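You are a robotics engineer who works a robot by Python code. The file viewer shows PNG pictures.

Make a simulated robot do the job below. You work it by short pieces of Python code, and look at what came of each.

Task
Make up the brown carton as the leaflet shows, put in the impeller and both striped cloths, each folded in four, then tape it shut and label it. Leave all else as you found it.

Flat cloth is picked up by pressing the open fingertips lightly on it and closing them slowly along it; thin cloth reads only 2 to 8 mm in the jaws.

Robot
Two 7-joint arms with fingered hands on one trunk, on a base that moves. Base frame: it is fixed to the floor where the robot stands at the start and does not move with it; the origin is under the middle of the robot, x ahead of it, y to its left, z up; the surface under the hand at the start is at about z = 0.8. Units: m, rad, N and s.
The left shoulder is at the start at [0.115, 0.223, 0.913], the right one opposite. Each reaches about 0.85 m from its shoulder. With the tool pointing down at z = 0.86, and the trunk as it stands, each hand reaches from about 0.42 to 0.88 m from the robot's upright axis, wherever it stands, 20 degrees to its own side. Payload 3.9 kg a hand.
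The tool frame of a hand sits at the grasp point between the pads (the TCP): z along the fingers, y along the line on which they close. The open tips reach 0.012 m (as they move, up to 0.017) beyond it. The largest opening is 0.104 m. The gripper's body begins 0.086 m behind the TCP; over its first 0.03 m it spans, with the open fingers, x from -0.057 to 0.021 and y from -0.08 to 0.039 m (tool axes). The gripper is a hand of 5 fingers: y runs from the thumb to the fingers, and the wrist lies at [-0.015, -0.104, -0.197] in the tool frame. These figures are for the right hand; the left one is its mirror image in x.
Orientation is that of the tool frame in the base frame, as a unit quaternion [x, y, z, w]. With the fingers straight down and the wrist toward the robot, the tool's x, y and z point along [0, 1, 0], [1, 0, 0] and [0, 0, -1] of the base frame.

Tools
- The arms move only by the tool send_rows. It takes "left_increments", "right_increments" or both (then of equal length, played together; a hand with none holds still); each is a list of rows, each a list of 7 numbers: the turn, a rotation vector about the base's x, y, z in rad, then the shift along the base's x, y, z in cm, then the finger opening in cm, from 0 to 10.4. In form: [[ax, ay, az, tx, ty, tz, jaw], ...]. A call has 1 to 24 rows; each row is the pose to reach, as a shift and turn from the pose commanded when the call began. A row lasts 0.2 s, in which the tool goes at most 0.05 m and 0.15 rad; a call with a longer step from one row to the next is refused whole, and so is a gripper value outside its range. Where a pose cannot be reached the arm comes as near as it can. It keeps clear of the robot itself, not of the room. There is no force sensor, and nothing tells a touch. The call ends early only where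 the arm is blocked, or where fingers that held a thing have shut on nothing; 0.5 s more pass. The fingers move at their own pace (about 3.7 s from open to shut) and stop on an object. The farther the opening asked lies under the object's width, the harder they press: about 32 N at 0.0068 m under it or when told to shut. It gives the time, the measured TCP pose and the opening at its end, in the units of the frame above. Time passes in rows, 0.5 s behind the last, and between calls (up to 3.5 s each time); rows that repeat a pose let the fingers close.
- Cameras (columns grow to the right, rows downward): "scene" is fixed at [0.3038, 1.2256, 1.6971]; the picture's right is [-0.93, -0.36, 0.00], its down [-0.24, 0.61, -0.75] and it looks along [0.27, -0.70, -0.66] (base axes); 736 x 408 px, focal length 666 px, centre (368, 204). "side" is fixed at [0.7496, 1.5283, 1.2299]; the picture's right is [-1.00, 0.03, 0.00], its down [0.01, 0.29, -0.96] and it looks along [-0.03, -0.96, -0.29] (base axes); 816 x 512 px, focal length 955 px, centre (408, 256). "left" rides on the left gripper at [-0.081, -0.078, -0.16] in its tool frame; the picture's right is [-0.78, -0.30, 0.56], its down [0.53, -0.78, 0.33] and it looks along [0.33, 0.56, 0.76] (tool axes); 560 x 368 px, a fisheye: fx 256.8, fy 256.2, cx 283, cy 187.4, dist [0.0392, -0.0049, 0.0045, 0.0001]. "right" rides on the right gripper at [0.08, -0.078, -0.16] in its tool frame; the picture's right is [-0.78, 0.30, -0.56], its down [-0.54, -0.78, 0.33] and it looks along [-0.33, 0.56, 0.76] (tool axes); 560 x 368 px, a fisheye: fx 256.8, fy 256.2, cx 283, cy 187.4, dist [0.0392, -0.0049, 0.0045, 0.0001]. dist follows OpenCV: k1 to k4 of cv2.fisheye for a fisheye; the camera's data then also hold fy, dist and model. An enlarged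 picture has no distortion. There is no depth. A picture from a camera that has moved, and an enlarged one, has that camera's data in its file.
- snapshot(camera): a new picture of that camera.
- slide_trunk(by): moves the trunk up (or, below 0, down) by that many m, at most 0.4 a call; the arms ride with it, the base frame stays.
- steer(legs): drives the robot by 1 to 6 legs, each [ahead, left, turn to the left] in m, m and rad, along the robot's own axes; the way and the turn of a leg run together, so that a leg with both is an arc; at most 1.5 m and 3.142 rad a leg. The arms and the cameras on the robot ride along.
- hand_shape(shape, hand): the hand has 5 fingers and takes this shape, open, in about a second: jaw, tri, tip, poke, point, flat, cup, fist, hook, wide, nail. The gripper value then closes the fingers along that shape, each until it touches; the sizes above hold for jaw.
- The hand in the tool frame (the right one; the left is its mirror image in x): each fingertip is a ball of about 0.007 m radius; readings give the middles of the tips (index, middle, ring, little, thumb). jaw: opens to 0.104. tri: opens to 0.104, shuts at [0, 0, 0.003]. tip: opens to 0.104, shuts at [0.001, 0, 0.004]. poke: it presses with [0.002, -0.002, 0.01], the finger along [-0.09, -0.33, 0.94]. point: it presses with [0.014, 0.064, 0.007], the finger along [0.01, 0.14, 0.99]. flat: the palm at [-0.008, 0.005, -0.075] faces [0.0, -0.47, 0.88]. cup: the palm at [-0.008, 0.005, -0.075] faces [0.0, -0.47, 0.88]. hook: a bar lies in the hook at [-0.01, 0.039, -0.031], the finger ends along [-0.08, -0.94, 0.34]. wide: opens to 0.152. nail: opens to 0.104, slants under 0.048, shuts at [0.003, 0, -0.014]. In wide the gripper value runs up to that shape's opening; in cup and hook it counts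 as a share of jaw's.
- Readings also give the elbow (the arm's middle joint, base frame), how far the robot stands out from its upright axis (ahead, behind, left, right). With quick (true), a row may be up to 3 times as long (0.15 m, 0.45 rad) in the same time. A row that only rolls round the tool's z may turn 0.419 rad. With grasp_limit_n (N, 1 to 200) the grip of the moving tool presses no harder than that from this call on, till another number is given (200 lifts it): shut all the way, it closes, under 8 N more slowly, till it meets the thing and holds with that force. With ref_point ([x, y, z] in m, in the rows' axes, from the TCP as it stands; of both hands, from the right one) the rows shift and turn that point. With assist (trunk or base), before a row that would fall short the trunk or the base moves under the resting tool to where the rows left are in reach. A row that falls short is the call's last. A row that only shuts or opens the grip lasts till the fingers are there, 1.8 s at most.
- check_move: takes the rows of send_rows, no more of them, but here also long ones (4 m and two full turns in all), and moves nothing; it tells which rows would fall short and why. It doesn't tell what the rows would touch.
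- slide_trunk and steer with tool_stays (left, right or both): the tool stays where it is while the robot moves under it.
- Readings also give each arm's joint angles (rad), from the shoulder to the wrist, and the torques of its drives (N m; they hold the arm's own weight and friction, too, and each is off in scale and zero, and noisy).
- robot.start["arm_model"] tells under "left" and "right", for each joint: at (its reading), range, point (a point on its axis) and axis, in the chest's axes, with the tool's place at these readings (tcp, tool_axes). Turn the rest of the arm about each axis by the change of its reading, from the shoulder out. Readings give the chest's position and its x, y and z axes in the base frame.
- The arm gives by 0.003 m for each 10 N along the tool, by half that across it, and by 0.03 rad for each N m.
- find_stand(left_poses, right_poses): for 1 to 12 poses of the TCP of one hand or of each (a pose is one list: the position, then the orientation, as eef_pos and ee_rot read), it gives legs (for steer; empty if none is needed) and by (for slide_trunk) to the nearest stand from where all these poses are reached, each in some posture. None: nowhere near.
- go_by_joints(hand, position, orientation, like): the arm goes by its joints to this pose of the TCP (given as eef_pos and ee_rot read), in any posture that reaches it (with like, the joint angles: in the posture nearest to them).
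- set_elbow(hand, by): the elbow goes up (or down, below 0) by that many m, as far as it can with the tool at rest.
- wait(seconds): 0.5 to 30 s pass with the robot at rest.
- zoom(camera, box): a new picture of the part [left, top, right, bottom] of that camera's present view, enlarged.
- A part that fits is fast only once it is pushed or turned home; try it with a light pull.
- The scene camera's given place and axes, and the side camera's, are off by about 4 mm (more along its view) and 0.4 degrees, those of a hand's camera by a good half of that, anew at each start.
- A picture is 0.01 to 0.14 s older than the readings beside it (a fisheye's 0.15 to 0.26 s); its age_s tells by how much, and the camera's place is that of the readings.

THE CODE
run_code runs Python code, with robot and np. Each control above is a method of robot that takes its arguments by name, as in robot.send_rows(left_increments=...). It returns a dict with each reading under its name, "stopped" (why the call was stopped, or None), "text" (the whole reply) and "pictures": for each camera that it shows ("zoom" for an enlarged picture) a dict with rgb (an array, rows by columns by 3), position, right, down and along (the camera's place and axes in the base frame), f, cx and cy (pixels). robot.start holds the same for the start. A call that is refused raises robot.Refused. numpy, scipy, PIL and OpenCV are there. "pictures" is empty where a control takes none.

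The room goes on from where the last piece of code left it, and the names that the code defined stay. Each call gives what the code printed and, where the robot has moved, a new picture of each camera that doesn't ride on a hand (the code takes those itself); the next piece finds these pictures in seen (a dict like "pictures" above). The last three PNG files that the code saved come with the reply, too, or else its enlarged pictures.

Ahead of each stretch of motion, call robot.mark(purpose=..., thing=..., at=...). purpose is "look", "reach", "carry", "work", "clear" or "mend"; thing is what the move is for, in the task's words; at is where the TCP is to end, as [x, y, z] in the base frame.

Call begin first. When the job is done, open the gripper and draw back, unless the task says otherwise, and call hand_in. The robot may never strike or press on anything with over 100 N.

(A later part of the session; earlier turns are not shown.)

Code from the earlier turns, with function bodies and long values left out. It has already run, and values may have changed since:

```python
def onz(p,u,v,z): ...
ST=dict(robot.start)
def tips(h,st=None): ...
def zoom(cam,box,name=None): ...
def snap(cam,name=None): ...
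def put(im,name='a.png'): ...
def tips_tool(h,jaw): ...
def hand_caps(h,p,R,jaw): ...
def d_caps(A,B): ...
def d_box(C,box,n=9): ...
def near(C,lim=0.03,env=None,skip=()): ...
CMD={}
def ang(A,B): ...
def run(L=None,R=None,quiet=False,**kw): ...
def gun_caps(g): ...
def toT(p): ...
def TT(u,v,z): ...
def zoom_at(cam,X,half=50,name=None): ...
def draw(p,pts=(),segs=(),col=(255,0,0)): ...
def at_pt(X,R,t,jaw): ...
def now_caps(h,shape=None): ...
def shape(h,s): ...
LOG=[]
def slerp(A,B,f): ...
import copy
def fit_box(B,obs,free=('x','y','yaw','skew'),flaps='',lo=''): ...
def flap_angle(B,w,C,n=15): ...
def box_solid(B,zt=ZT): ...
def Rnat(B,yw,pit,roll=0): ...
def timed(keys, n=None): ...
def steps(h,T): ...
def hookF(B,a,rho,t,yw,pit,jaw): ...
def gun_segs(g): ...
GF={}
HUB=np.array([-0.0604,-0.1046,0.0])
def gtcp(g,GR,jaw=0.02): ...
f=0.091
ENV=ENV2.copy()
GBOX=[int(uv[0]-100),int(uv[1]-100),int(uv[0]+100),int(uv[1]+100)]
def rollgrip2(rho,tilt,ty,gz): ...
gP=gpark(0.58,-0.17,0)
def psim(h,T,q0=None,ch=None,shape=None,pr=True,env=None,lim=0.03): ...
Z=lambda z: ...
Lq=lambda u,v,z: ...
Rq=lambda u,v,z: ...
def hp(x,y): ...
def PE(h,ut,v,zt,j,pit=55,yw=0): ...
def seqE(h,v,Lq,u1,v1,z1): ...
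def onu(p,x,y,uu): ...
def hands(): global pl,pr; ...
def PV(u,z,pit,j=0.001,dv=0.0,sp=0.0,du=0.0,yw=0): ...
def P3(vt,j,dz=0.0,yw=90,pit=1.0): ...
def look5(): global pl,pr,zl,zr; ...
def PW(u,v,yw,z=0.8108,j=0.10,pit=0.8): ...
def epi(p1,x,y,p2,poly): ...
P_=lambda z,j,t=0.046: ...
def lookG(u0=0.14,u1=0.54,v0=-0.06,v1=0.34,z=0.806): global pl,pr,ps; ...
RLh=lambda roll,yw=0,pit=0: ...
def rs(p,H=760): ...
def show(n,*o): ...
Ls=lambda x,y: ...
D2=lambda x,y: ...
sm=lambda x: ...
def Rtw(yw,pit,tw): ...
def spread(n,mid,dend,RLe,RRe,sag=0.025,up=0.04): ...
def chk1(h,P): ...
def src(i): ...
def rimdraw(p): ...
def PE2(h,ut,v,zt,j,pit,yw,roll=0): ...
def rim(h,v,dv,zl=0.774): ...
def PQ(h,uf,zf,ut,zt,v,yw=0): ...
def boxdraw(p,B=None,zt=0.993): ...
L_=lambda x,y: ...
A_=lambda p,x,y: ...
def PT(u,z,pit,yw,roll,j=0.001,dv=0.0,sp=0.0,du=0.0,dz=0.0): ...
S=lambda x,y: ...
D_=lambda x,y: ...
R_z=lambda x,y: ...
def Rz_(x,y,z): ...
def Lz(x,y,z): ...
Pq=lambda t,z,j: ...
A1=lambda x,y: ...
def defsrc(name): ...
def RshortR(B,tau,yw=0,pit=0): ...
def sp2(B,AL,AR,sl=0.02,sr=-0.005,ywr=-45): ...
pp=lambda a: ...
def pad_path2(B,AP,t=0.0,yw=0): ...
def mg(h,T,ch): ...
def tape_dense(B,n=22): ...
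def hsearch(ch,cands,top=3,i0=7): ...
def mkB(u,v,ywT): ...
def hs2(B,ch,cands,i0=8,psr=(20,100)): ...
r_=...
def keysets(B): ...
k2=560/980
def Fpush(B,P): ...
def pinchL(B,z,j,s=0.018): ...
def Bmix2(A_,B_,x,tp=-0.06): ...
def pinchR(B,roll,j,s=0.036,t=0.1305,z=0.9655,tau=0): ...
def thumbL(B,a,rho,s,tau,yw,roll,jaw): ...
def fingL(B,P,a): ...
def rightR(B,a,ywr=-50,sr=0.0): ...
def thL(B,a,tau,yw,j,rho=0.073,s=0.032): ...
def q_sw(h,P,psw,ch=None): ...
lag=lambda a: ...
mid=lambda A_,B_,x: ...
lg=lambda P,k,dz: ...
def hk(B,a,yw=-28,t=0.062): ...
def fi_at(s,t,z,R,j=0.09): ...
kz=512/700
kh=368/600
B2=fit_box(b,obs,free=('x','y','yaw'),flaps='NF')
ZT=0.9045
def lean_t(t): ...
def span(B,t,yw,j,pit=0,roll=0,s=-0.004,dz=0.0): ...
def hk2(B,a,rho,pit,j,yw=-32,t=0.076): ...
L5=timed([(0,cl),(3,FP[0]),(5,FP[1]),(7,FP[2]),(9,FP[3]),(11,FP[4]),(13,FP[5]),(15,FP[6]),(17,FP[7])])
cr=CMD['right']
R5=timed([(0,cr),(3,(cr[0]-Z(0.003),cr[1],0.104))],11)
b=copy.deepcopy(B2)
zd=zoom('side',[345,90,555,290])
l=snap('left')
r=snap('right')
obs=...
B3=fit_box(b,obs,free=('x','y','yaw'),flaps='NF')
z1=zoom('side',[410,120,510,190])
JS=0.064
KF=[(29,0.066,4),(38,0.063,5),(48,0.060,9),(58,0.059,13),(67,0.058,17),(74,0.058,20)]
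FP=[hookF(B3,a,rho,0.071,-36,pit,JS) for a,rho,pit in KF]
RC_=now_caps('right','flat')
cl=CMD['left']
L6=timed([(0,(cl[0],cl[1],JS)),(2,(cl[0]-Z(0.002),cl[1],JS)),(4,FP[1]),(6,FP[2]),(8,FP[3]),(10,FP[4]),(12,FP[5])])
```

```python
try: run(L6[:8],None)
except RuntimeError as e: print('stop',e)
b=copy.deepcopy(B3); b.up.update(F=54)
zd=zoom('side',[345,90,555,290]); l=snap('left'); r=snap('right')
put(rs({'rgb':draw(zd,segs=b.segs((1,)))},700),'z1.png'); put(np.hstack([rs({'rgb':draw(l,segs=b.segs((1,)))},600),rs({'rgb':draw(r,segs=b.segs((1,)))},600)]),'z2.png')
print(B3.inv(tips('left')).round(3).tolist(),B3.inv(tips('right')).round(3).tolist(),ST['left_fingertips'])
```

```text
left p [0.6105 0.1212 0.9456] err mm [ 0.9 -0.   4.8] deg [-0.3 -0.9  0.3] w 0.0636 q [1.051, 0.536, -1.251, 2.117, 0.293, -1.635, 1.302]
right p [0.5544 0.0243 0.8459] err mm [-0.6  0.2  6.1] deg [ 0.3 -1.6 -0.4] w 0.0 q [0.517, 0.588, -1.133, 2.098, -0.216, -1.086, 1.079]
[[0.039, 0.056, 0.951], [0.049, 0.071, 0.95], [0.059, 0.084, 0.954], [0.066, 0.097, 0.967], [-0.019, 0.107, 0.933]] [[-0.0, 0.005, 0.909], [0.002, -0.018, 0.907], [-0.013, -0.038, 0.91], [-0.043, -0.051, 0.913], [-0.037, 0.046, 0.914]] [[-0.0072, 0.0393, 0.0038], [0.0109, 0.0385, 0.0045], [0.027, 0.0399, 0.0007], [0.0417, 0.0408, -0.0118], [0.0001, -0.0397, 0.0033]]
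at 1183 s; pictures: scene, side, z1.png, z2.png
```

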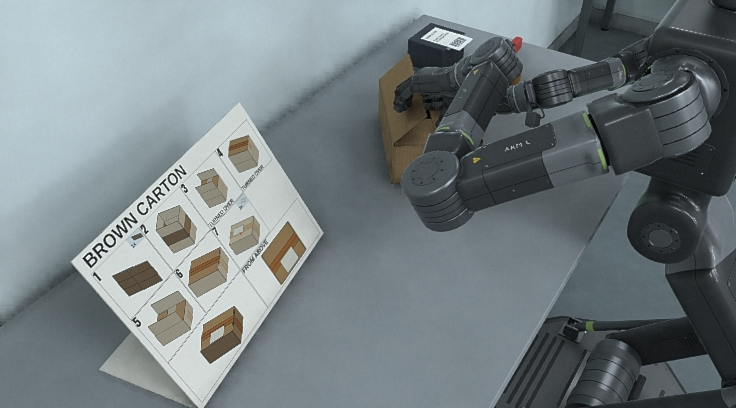

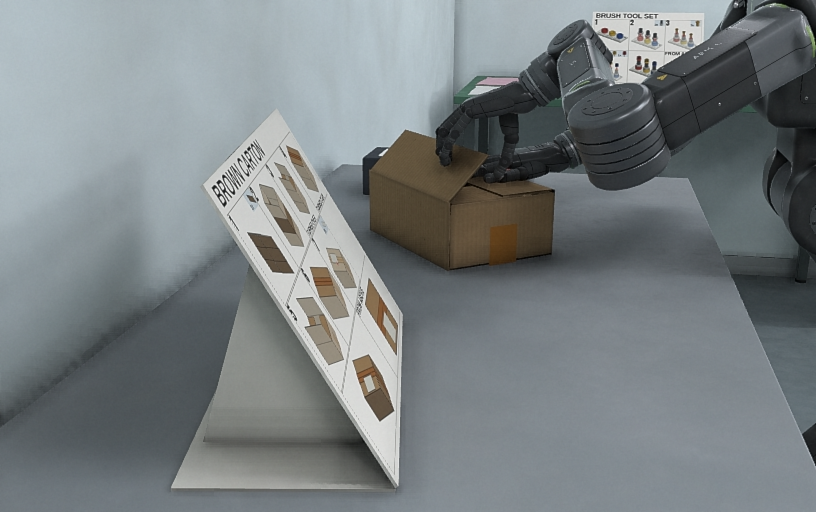

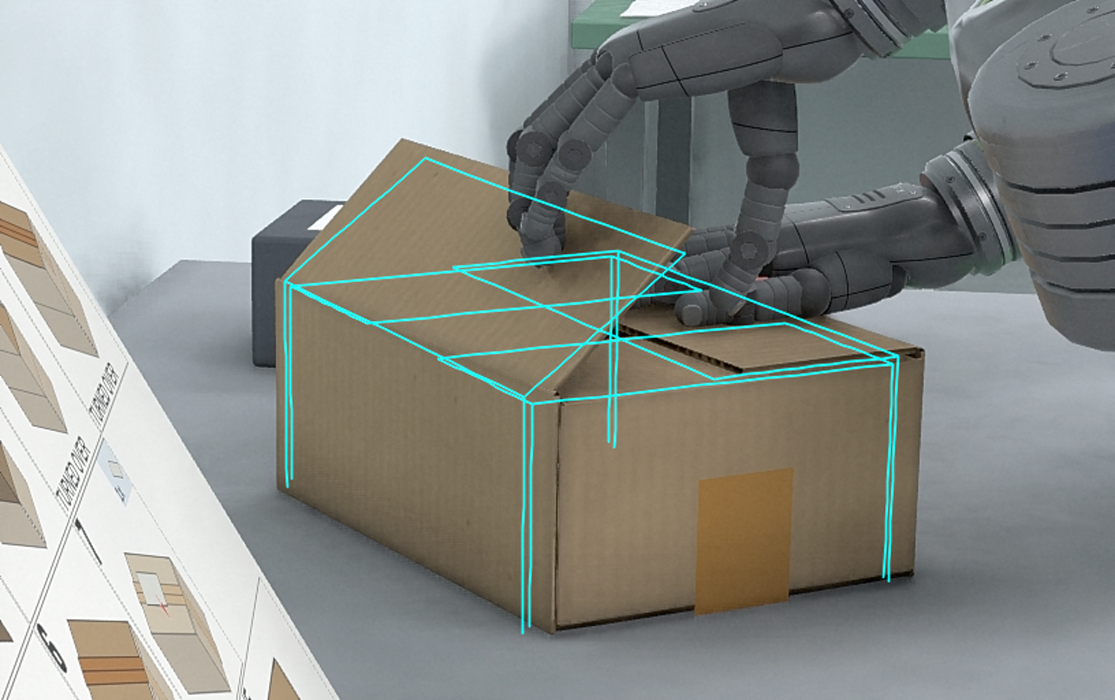

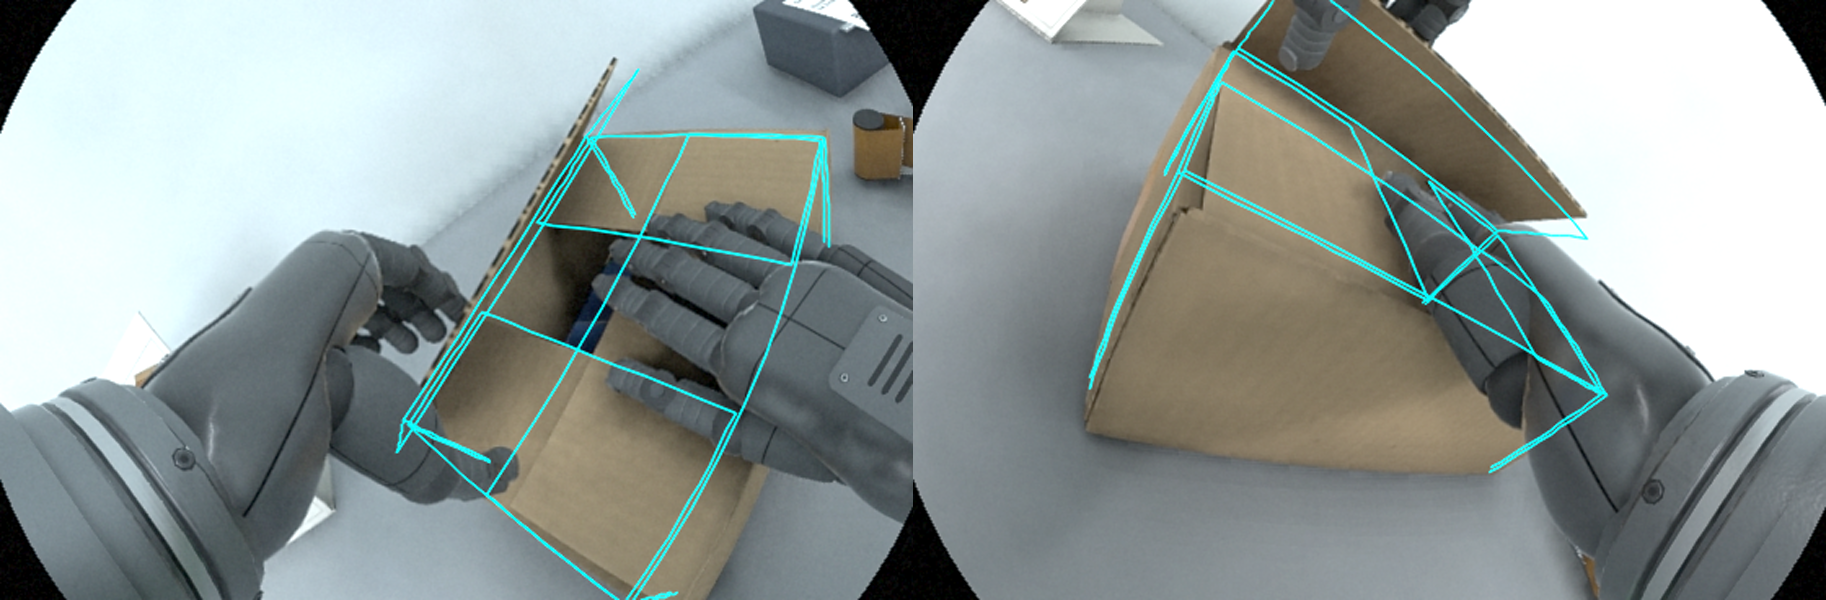

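```python
obs=[(zd,x*kz,y*kz,*r_) for x,y,*r_ in ((402,139,'F',1,1,f),(690,229,'F',1,0,f),(556,394,'F',1,0,0),(922,351,'N',1,0,0),(553,633,'F',-1,0,0),(913,574,'N',-1,0,0),(279,488,'F',-1,1,0),(745,369,'N',1,0,f))]
obs+=[(l,x*kh,y*kh,*r_) for x,y,*r_ in ((615,59,'F',1,1,f),(681,131,'N',1,1,f),(826,132,'N',1,1,0),(514,510,'N',1,0,f))]
obs+=[(r,(x-913)*kh,y*kh,*r_) for x,y,*r_ in ((1585,215,'F',1,1,f),(1183,211,'N',1,0,0),(1087,430,'N',-1,0,0),(1495,474,'N',-1,1,0),(1226,43,'F',1,0,0))]
B4=fit_box(b,obs,free=('x','y','yaw'),flaps='NF'); print(B3.inv([B4.x,B4.y,0]))
print(B4.inv(tips('left')).round(4).tolist(),B4.inv(tips('right')).round(4).tolist())
RC_=now_caps('right','flat'); print([(a,round(d_box(RC_,B4.flap('F',a),25),4)) for a in (60,66,70,74,78,82)])
print(LOG[-1]['left_joint torques'],LOG[-1]['right_joint torques'])
```

```text
res mm [2.3 3.4 3.  0.8 2.8 1.4 5.5 0.1 0.9 2.8 2.5 6.8 2.7 2.2 3.8 4.2 1.6]
Box T[0.6036 0.1695] yaw 26.4 skew 0.0 z0 0.8012 L 0.2595 W 0.1800 up {'N': 88.9, 'F': 44.2, 'L': 90.0, 'R': 90.0} lo {'N': 0.0, 'F': 0.0, 'L': 0.0, 'R': 0.0}
[-0.0067  0.0011  0.    ]
[[0.0493, 0.052, 0.9514], [0.0603, 0.0664, 0.9505], [0.0708, 0.0786, 0.9545], [0.0785, 0.0913, 0.9668], [-0.0056, 0.1062, 0.9329]] [[0.0069, 0.004, 0.9091], [0.0078, -0.02, 0.9071], [-0.0089, -0.0382, 0.9097], [-0.0398, -0.0499, 0.9126], [-0.0279, 0.0468, 0.9139]]
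[(60, np.float64(0.0244)), (66, np.float64(0.0154)), (70, np.float64(0.0096)), (74, np.float64(0.004)), (78, np.float64(-0.0013)), (82, np.float64(-0.0061))]
[10.2, -1.34, 4.17, 2.77, 0.85, 0.07, -0.13] [5.53, 3.24, 1.93, 2.22, 0.69, -0.14, 0.03]
at 1183 s; pictures: none, as the robot has not moved
```

```python
tpS=tips_tool('left',JS)
def idxP(B,s,t,z,yw,pit,roll=0): return at_pt(B.P(s,t,z),Rnat(B,yw,pit,roll),tpS[0],JS)
cl=CMD['left']; print('cmd idx',B4.inv(cl[0]+cl[1]@tpS[0]).round(4),np.degrees(ang(cl[1],Rnat(B4,-39.5,13))))
Ks=[idxP(B4,0.046,0.053,0.9385,-39,14),idxP(B4,0.040,0.053,0.931,-38,16.5),idxP(B4,0.034,0.053,0.9245,-37,17.5)]
for P in Ks: print(B4.inv(P[0]+tpS@P[1].T)[[0,1,4]].round(4).tolist(),round(d_caps(hand_caps('left',*P),RC_),3))
L7=timed([(0,cl),(2,Ks[0]),(4,Ks[1]),(7,Ks[2])])
try: run(L7,None)
except RuntimeError as e: print('stop',e)
b=copy.deepcopy(B4); b.up.update(F=68)
zd=zoom('side',[345,90,565,290]); l=snap('left'); r=snap('right')
put(rs({'rgb':draw(zd,segs=b.segs((1,)))},700),'z1.png'); put(np.hstack([rs({'rgb':draw(l,segs=b.segs((1,)))},600),rs({'rgb':draw(r,segs=b.segs((1,)))},600)]),'z2.png')
print(B4.inv(tips('left')).round(3).tolist(),B4.inv(tips('right')).round(3).tolist(),LOG[-1]['left_joint torques'])
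```

```text
cmd idx [0.0484 0.0538 0.9461] 0.02455119575971005
[[0.046, 0.053, 0.9385], [0.0573, 0.0657, 0.9381], [-0.0091, 0.1053, 0.9207]] 0.041
[[0.04, 0.053, 0.931], [0.0511, 0.0659, 0.9306], [-0.0153, 0.1038, 0.9099]] 0.037
[[0.034, 0.053, 0.9245], [0.0448, 0.0661, 0.9241], [-0.0219, 0.1026, 0.9021]] 0.035
left p [0.5973 0.1136 0.9279] err mm [ 0.4  1.1 11.7] deg [-0.   0.   0.3] w 0.0628 q [0.991, 0.492, -1.314, 2.129, 0.129, -1.682, 1.377]
right p [0.5538 0.0248 0.8456] err mm [-1.2  0.7  5.8] deg [ 0.3 -1.3 -0.3] w 0.0 q [0.518, 0.588, -1.133, 2.096, -0.211, -1.089, 1.077]
[[0.036, 0.053, 0.936], [0.045, 0.067, 0.935], [0.055, 0.08, 0.939], [0.062, 0.094, 0.951], [-0.016, 0.104, 0.914]] [[0.007, 0.006, 0.916], [0.008, -0.02, 0.909], [-0.009, -0.038, 0.911], [-0.04, -0.049, 0.912], [-0.026, 0.047, 0.913]] [4.63, -2.77, -0.09, 1.01, 2.36, 0.47, -0.07]
at 1185 s; pictures: scene, side, z1.png, z2.png
```

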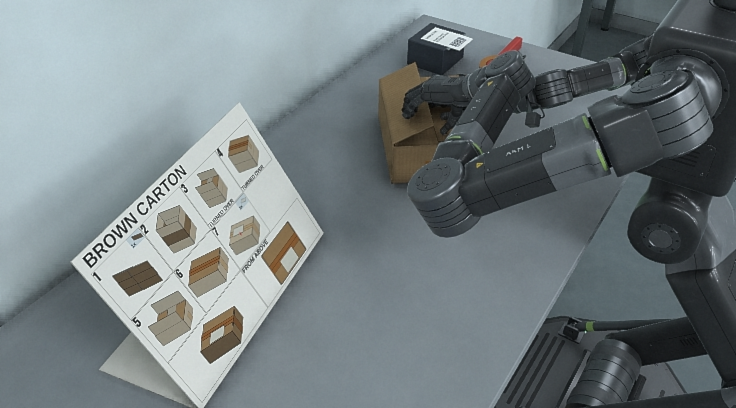

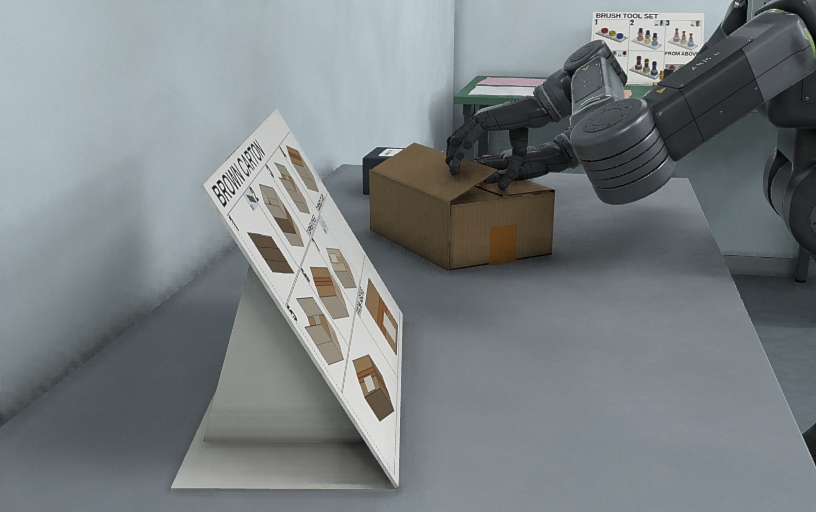

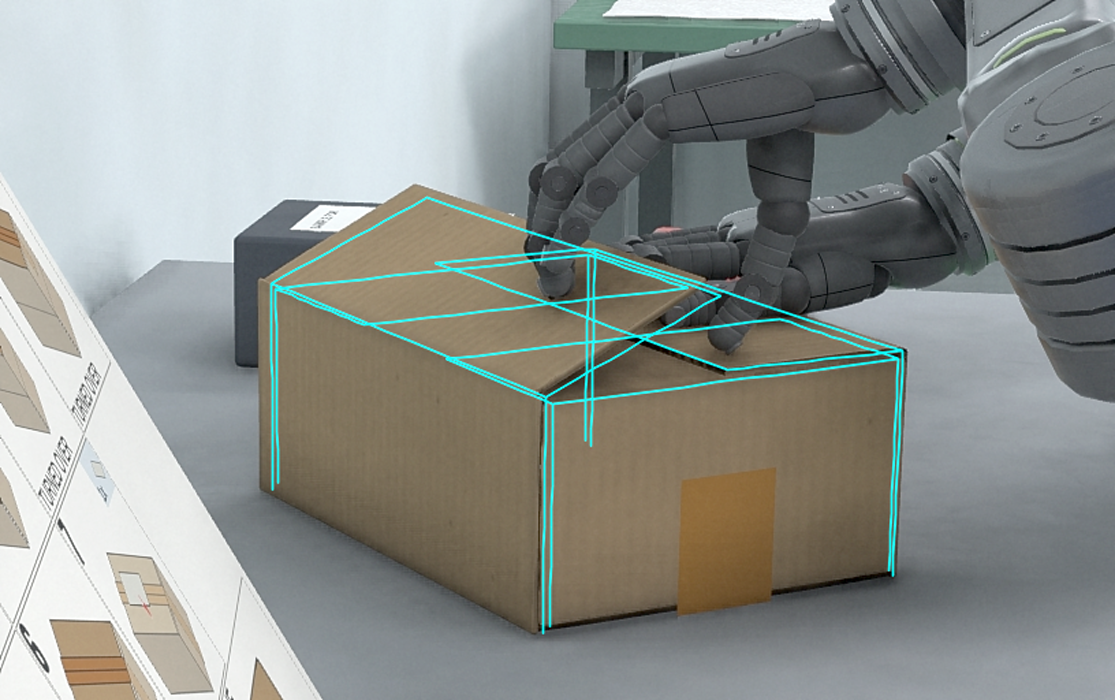

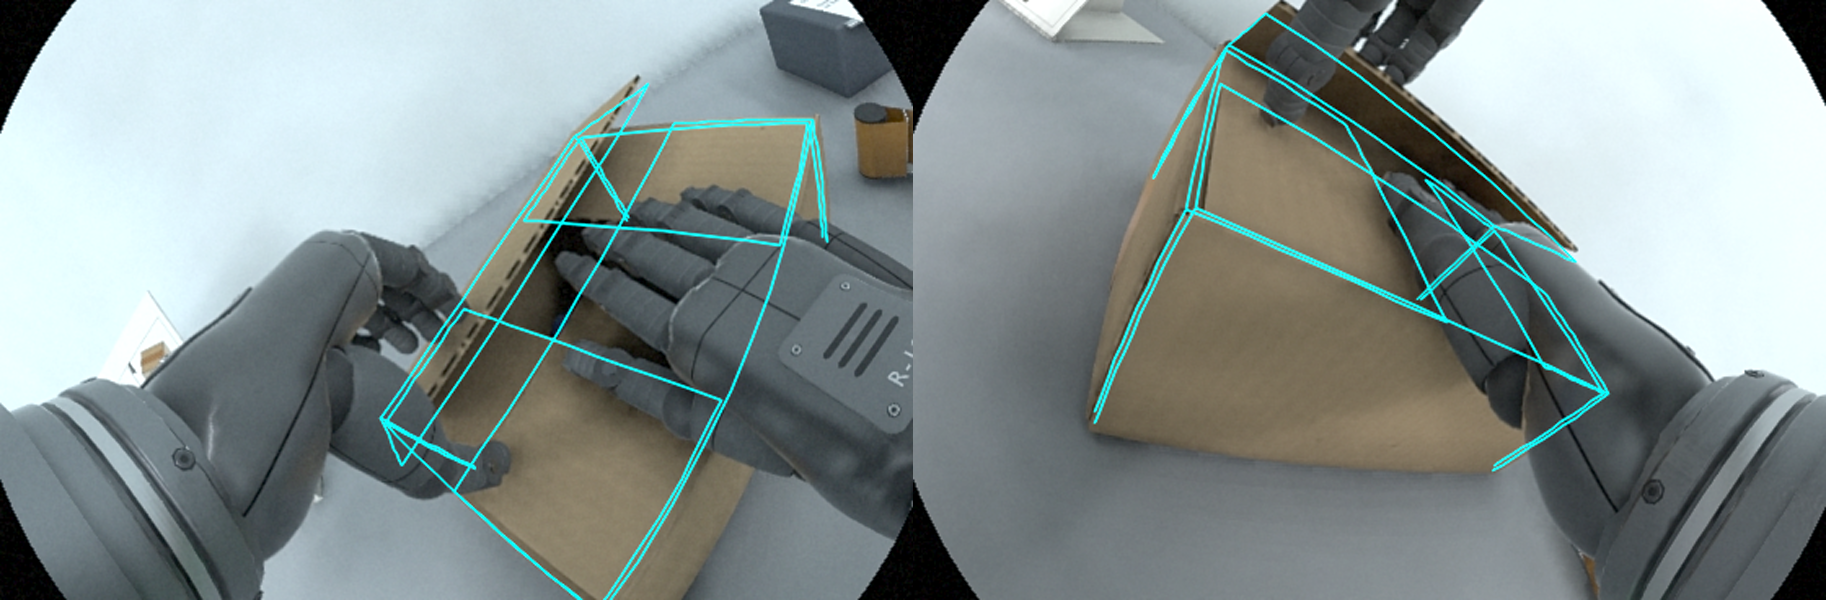

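```python
cr=CMD['right']; cl=CMD['left']
GN2=rollgrip2(-12,9,1,0.007); PGp=gtcp(gP,GN2)
print('grip axes T',np.round([toT(PGp[1][:,i]) for i in range(3)],2).tolist(), toT(PGp[0]).round(3))
PW_=(PGp[0]+Z(0.115),PGp[1],0.104)
Rk=[(0,cr),(2,(cr[0]+Z(0.013),cr[1],0.104)),(5,(cr[0]+Z(0.019)-B4.S*0.03-B4.T*0.006,cr[1],0.104)),(8,(cr[0]+Z(0.045)-B4.S*0.045-B4.T*0.045,slerp(cr[1],PW_[1],0.1),0.104)),(13,(TT(0.545,0.0,0.94),slerp(cr[1],PW_[1],0.5),0.104)),(19,PW_)]
R8=timed(Rk)
thc=cl[0]+cl[1]@tpS[4]
Lend=at_pt(thc+Z(0.0005)+B4.S*0.002,Rnat(B4,-37,1.0),tpS[4],JS); print('end tips cmd',B4.inv(Lend[0]+tpS@Lend[1].T).round(4).tolist())
L8=timed([(0,cl),(6,cl),(13,Lend)],19)
sR=psim('right',R8,shape='flat',env=ENV); sL=psim('left',L8,env=ENV)
print('arms',[round(float(d_caps(a[1],b_[1])),3) for a,b_ in zip(sL,sR)])
print('box',[round(float(d_box(a[1],box_solid(B4,ZT))),3) for a in sR]); print('flap',[round(float(d_box(a[1],B4.flap('F',64),25)),3) for a in sR[:7]])
print('gun',[round(float(d_caps(a[1],gun_caps(gP))),3) for a in sR[8:]],'wide',round(d_caps(hand_caps('right',PW_[0],PW_[1],'wide'),gun_caps(gP)),3),near(hand_caps('right',PW_[0],PW_[1],'wide'),0.08,ENV))
print(np.array([a[0] for a in sR[::3]]).round(2)); print(steps('right',R8),chk1('right',R8))
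```

```text
grip axes T [[0.21, 0.97, 0.16], [0.98, -0.21, -0.02], [0.02, 0.16, -0.99]] [ 0.581 -0.163  0.838]
end tips cmd [[0.0386, 0.051, 0.9029], [0.0494, 0.0642, 0.9023], [0.0601, 0.0769, 0.9063], [0.0681, 0.0897, 0.9226], [-0.0199, 0.1026, 0.9026]]
right n 19 ikerr 0.0000 margin 0.22 (J4 row 10) elbow z min 0.949 q [ 0.75  1.18 -0.68  1.93  0.96 -1.21  0.89] {}
left n 19 ikerr 0.0000 margin 0.35 (J6 row 12) elbow z min 1.021 q [ 1.02  0.46 -1.21  1.96  0.46 -1.66  1.26] {}
arms [0.036, 0.037, 0.038, 0.043, 0.051, 0.058, 0.05, 0.048, 0.05, 0.054, 0.059, 0.067, 0.076, 0.092, 0.119, 0.153, 0.186, 0.21, 0.22]
box [-0.01, -0.003, -0.0, 0.001, 0.003, 0.009, 0.017, 0.026, 0.035, 0.045, 0.054, 0.062, 0.071, 0.08, 0.098, 0.118, 0.144, 0.165, 0.174]
flap [0.018, 0.013, 0.016, 0.025, 0.031, 0.031, 0.032]
gun [0.123, 0.12, 0.12, 0.12, 0.117, 0.111, 0.11, 0.115, 0.115, 0.118, 0.12] wide 0.106 {}
[[ 0.54  0.58 -1.13  2.08 -0.16 -1.1   1.06]
 [ 0.52  0.64 -1.12  2.17 -0.15 -1.12  1.05]
 [ 0.54  0.74 -1.06  2.23 -0.04 -1.12  1.05]
 [ 0.61  0.84 -0.96  2.28  0.19 -1.2   1.06]
 [ 0.69  0.93 -0.84  2.27  0.47 -1.3   1.08]
 [ 0.72  1.11 -0.72  2.11  0.78 -1.23  1.  ]
 [ 0.75  1.18 -0.68  1.93  0.96 -1.21  0.89]]
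(np.float64(0.038), np.float64(0.074)) every row is in reach
at 1185 s; pictures: scene, side
```

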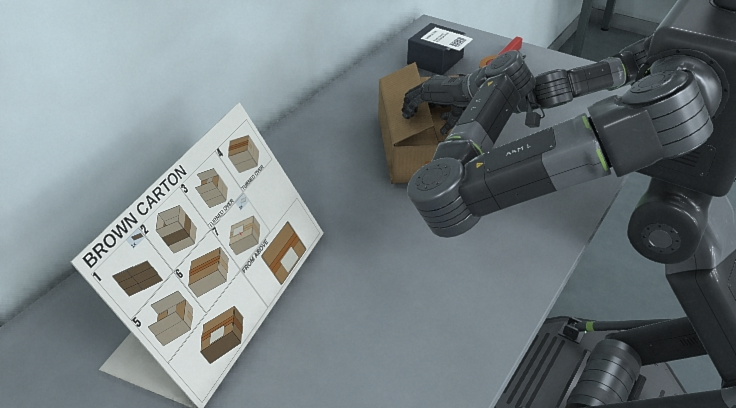

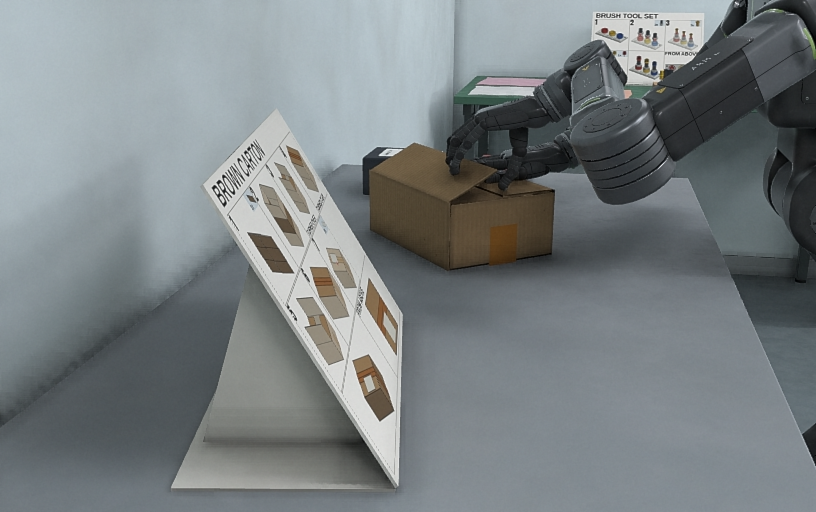

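```python
Rk=[(0,cr),(2,(cr[0]+Z(0.016),cr[1],0.104)),(5,(cr[0]+Z(0.025)-B4.S*0.03-B4.T*0.006,cr[1],0.104)),(8,(cr[0]+Z(0.048)-B4.S*0.045-B4.T*0.045,slerp(cr[1],PW_[1],0.1),0.104)),(13,(TT(0.545,0.0,0.94),slerp(cr[1],PW_[1],0.5),0.104)),(19,PW_)]
R8=timed(Rk)
Lend=at_pt(thc-Z(0.001)-B4.S*0.002,Rnat(B4,-39,0.5,2),tpS[4],JS); print('end tips cmd',B4.inv(Lend[0]+tpS@Lend[1].T).round(4).tolist())
L8=timed([(0,cl),(6,cl),(13,Lend)],19)
robot.mark(purpose='reach',thing='tape gun',at=PGp[0].tolist())
try: run(L8,R8)
except RuntimeError as e: print('stop',e)
b=copy.deepcopy(B4); b.up.update(F=90,N=90)
zd=zoom('side',[345,90,565,290]); zl1=zoom_at('left',B4.P(0,-0.01,0.9),135); zb=zoom('scene',[350,30,540,200])
put(rs(zd,1024),'z1.png'); put(rs(zl1,980),'z2.png'); put(rs(zb,816),'z3.png')
print(B4.inv(tips('left')).round(4).tolist(),LOG[-1]['left_joint torques'])
```

```text
end tips cmd [[0.0328, 0.049, 0.9005], [0.044, 0.0618, 0.9005], [0.0551, 0.074, 0.9051], [0.0632, 0.086, 0.9219], [-0.0239, 0.1026, 0.9011]]
left p [0.5956 0.1063 0.9159] err mm [-1.7 -3.4 12.1] deg [-0.5  0.1  0. ] w 0.0616 q [1.052, 0.442, -1.222, 1.97, 0.496, -1.686, 1.248]
right p [ 0.5333 -0.283   0.9528] err mm [-0.   0.4 -0.3] deg [ 0.1 -0.1  0.1] w 0.096 q [0.752, 1.187, -0.695, 1.946, 0.955, -1.204, 0.902]
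[[0.0285, 0.0496, 0.9128], [0.0399, 0.0602, 0.9126], [0.0516, 0.0714, 0.9163], [0.0613, 0.0821, 0.9291], [-0.0297, 0.1014, 0.9128]] [5.86, 1.46, 0.6, -1.18, 0.46, -0.61, -0.18]
at 1190 s; pictures: scene, side, z1.png, z2.png, z3.png
```

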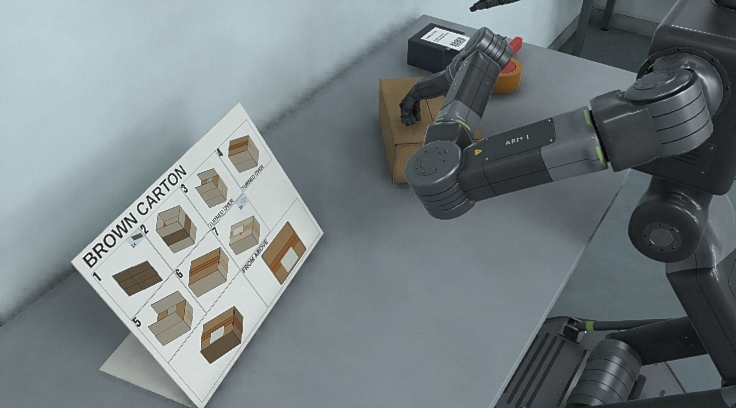

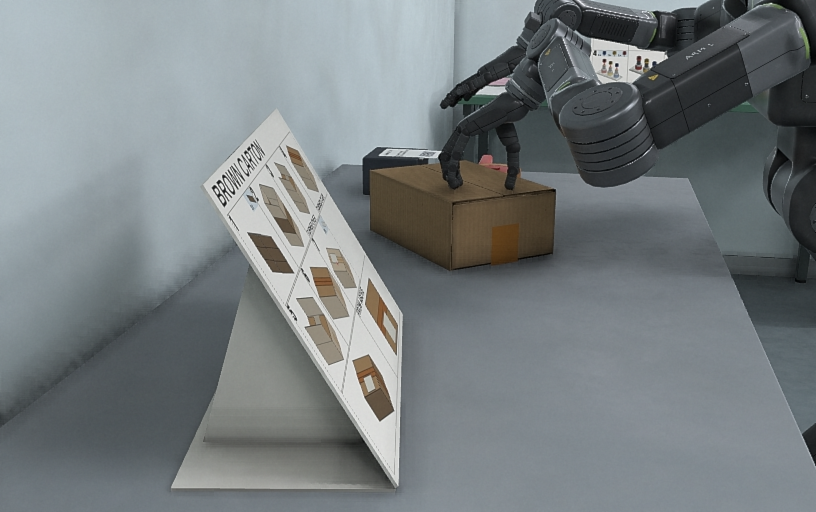

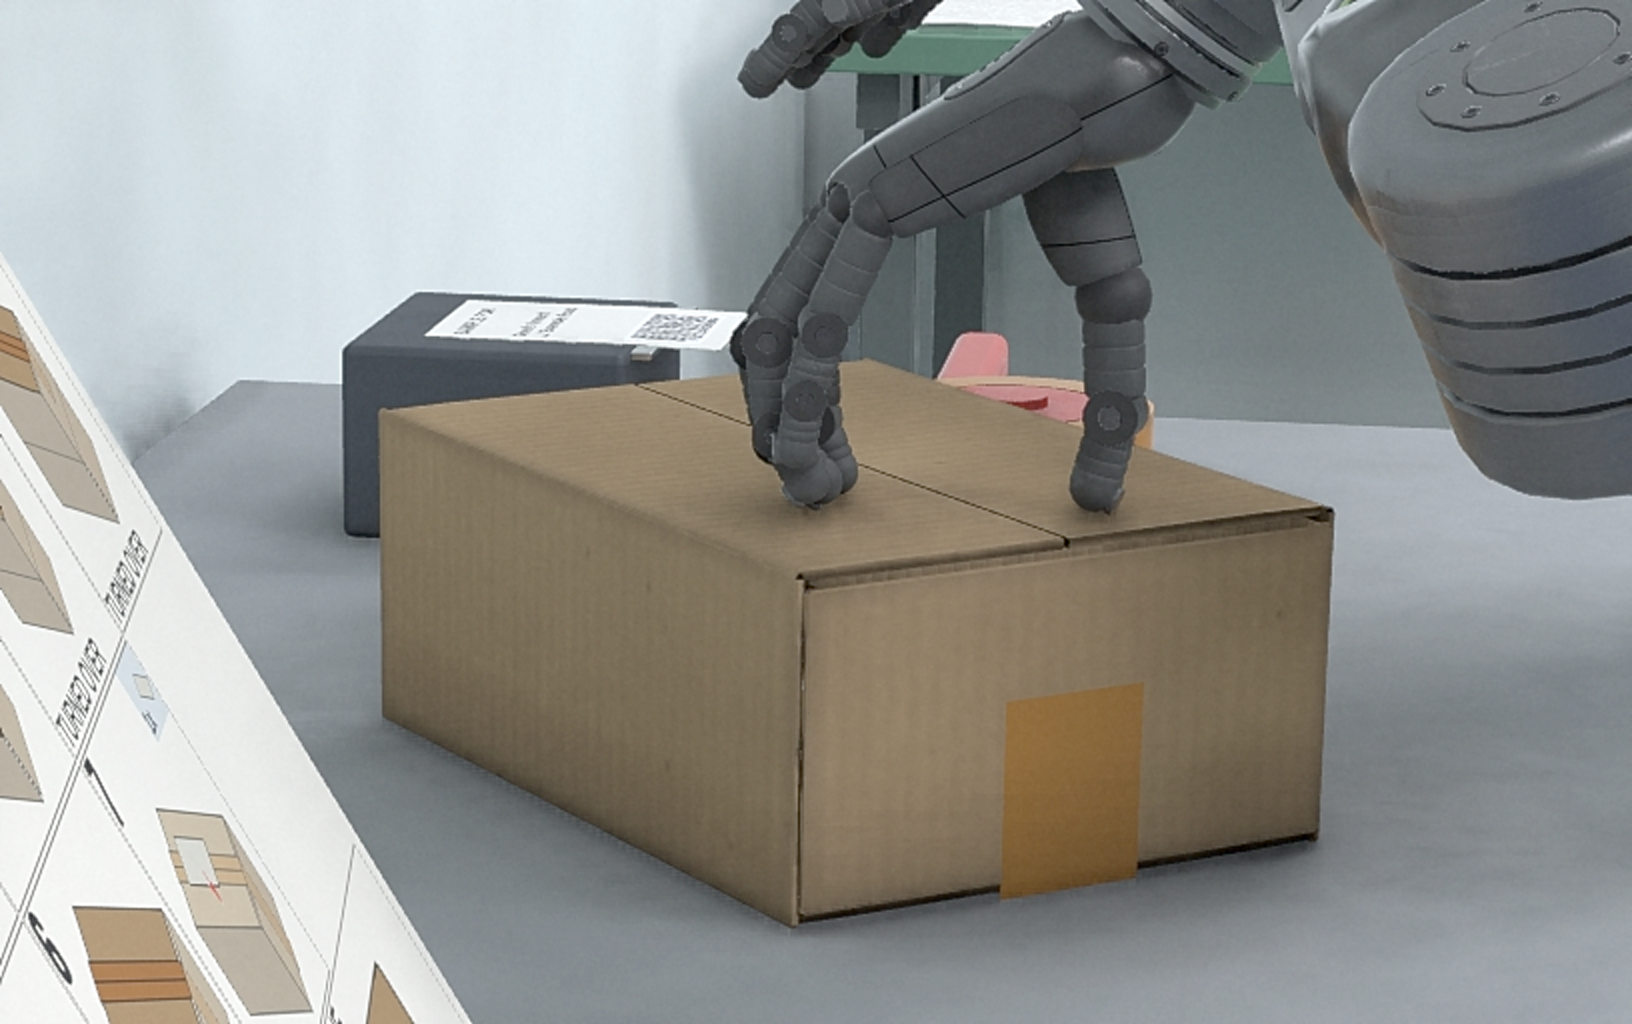

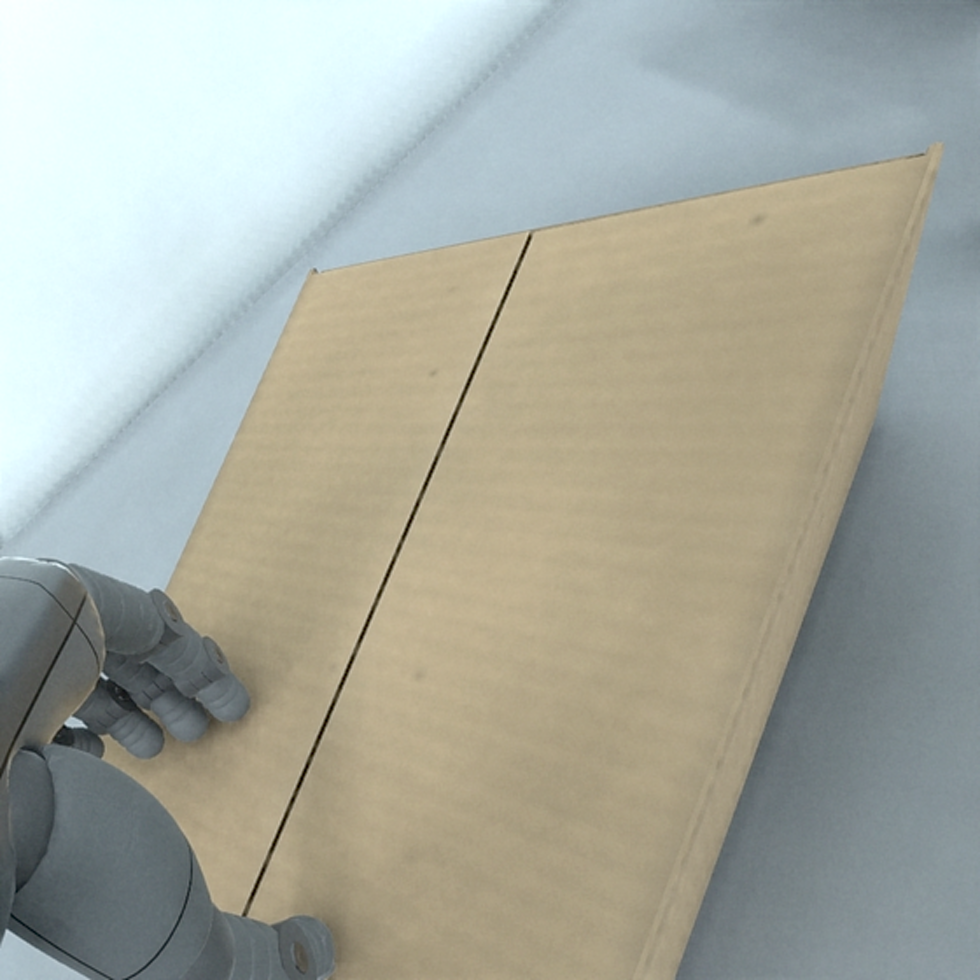

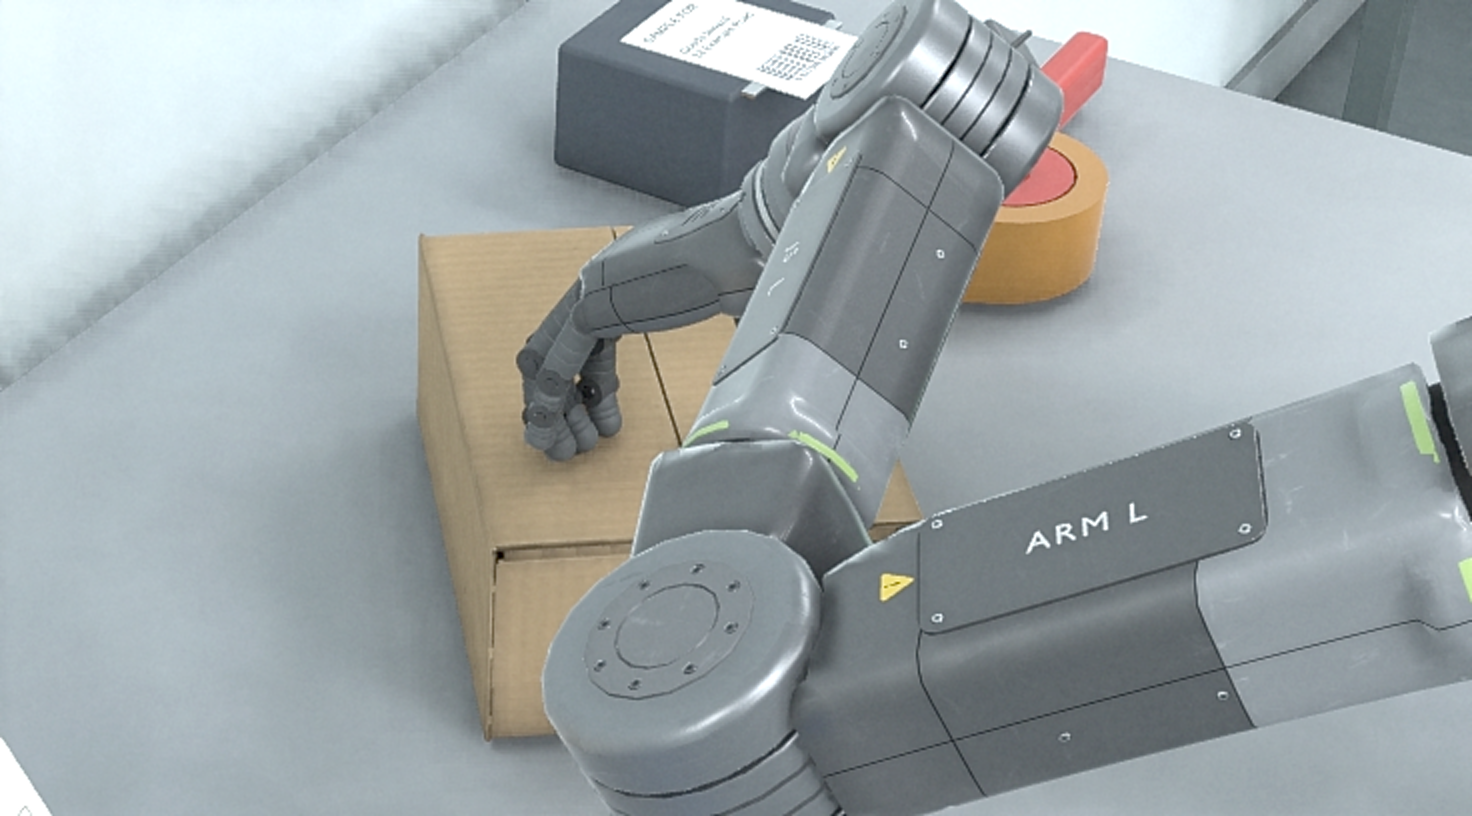

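```python
defsrc('top_fit'); defsrc('fit_gun'); defsrc('red_disc'); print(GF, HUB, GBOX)
b=copy.deepcopy(B4); b.up.update(F=90,N=90)
obs=[(zd,x/2,y/2,*r_) for x,y,*r_ in ((381,409,'F',1,1,0),(801,576,'F',1,0,0),(1332,509,'N',1,0,0),(866,359,'N',1,1,0),(1067,543,'N',1,0,f),(635,385,'N',1,1,f),(795,927,'F',-1,0,0),(1316,839,'N',-1,0,0),(384,716,'F',-1,1,0))]
obs+=[(zl1,x*k2,y*k2,*r_) for x,y,*r_ in ((314,270,'F',1,1,0),(937,145,'N',1,1,0),(531,232,'N',1,1,f))]
obs+=[(zb,x/2,y/2,*r_) for x,y,*r_ in ((422,235,'F',1,1,0),(612,228,'N',1,1,f),(495,549,'F',1,0,0),(488,740,'F',-1,0,0))]
B5=fit_box(b,obs,free=('x','y','yaw','z0','W','L'))
for x,y in ((531,232),(387,575),(245,915),(314,270),(937,145)): print(B5.inv(onz(zl1,x*k2,y*k2,0.9055)).round(4))
shape('right','wide'); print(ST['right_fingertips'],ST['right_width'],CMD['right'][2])
zg=zoom_at('right',gP[0]+gP[1]@(HUB*0.8),120); put(np.hstack([rs(zg,840),rs({'rgb':draw(zg,segs=gun_segs(gP))},840)]),'z1.png')
```

```text
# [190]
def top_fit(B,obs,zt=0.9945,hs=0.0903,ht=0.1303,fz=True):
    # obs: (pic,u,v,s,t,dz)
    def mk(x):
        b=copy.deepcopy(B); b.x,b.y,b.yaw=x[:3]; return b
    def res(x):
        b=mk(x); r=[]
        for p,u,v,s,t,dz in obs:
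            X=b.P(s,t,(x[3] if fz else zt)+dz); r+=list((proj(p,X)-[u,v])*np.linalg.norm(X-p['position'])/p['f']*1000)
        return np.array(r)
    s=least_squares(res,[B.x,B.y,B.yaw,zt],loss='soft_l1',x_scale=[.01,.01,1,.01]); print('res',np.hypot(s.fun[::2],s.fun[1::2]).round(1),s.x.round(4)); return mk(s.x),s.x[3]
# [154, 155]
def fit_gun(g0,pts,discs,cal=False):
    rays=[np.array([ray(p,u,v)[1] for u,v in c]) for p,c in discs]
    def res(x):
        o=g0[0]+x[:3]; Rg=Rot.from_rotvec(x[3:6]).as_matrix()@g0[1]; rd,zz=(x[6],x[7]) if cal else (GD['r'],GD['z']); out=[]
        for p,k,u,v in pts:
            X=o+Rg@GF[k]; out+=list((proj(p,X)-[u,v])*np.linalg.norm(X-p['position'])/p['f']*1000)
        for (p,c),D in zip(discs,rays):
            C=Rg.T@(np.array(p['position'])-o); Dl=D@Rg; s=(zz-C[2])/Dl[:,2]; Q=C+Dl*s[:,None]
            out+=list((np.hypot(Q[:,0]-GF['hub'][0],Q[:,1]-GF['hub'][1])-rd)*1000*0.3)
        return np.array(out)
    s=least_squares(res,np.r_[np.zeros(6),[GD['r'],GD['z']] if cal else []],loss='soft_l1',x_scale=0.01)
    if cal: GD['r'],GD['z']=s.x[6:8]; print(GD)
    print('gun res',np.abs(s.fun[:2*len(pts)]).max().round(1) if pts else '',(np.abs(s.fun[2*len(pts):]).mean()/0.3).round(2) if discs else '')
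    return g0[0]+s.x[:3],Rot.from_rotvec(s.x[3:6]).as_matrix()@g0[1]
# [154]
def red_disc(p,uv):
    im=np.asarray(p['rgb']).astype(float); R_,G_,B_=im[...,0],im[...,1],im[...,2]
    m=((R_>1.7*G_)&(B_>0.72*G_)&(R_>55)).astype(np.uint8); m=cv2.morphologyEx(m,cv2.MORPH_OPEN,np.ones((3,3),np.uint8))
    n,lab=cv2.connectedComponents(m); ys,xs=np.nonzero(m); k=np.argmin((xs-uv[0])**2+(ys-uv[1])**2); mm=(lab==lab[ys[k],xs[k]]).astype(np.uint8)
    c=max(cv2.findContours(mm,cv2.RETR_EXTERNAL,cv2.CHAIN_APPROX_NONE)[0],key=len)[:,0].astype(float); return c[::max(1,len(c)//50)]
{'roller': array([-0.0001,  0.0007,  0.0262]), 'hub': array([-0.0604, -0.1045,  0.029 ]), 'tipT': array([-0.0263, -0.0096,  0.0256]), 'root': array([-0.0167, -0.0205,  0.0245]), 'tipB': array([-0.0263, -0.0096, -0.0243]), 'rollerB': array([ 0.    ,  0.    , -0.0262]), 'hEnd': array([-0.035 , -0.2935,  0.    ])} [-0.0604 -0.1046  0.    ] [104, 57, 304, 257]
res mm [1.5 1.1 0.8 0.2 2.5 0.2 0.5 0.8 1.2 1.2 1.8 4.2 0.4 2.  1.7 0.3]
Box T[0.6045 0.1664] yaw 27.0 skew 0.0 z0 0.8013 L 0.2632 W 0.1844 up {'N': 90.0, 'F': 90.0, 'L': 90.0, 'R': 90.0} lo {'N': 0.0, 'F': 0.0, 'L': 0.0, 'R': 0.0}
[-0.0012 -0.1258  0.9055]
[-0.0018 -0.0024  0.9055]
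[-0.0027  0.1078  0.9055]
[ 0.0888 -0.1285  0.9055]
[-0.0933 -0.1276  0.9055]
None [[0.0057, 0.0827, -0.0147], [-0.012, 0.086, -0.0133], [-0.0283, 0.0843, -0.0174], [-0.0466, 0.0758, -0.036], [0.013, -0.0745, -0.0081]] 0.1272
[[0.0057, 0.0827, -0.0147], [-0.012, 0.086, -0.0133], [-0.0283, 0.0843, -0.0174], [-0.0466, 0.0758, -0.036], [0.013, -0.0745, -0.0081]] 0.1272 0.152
at 1191 s; pictures: scene, side, z1.png
```

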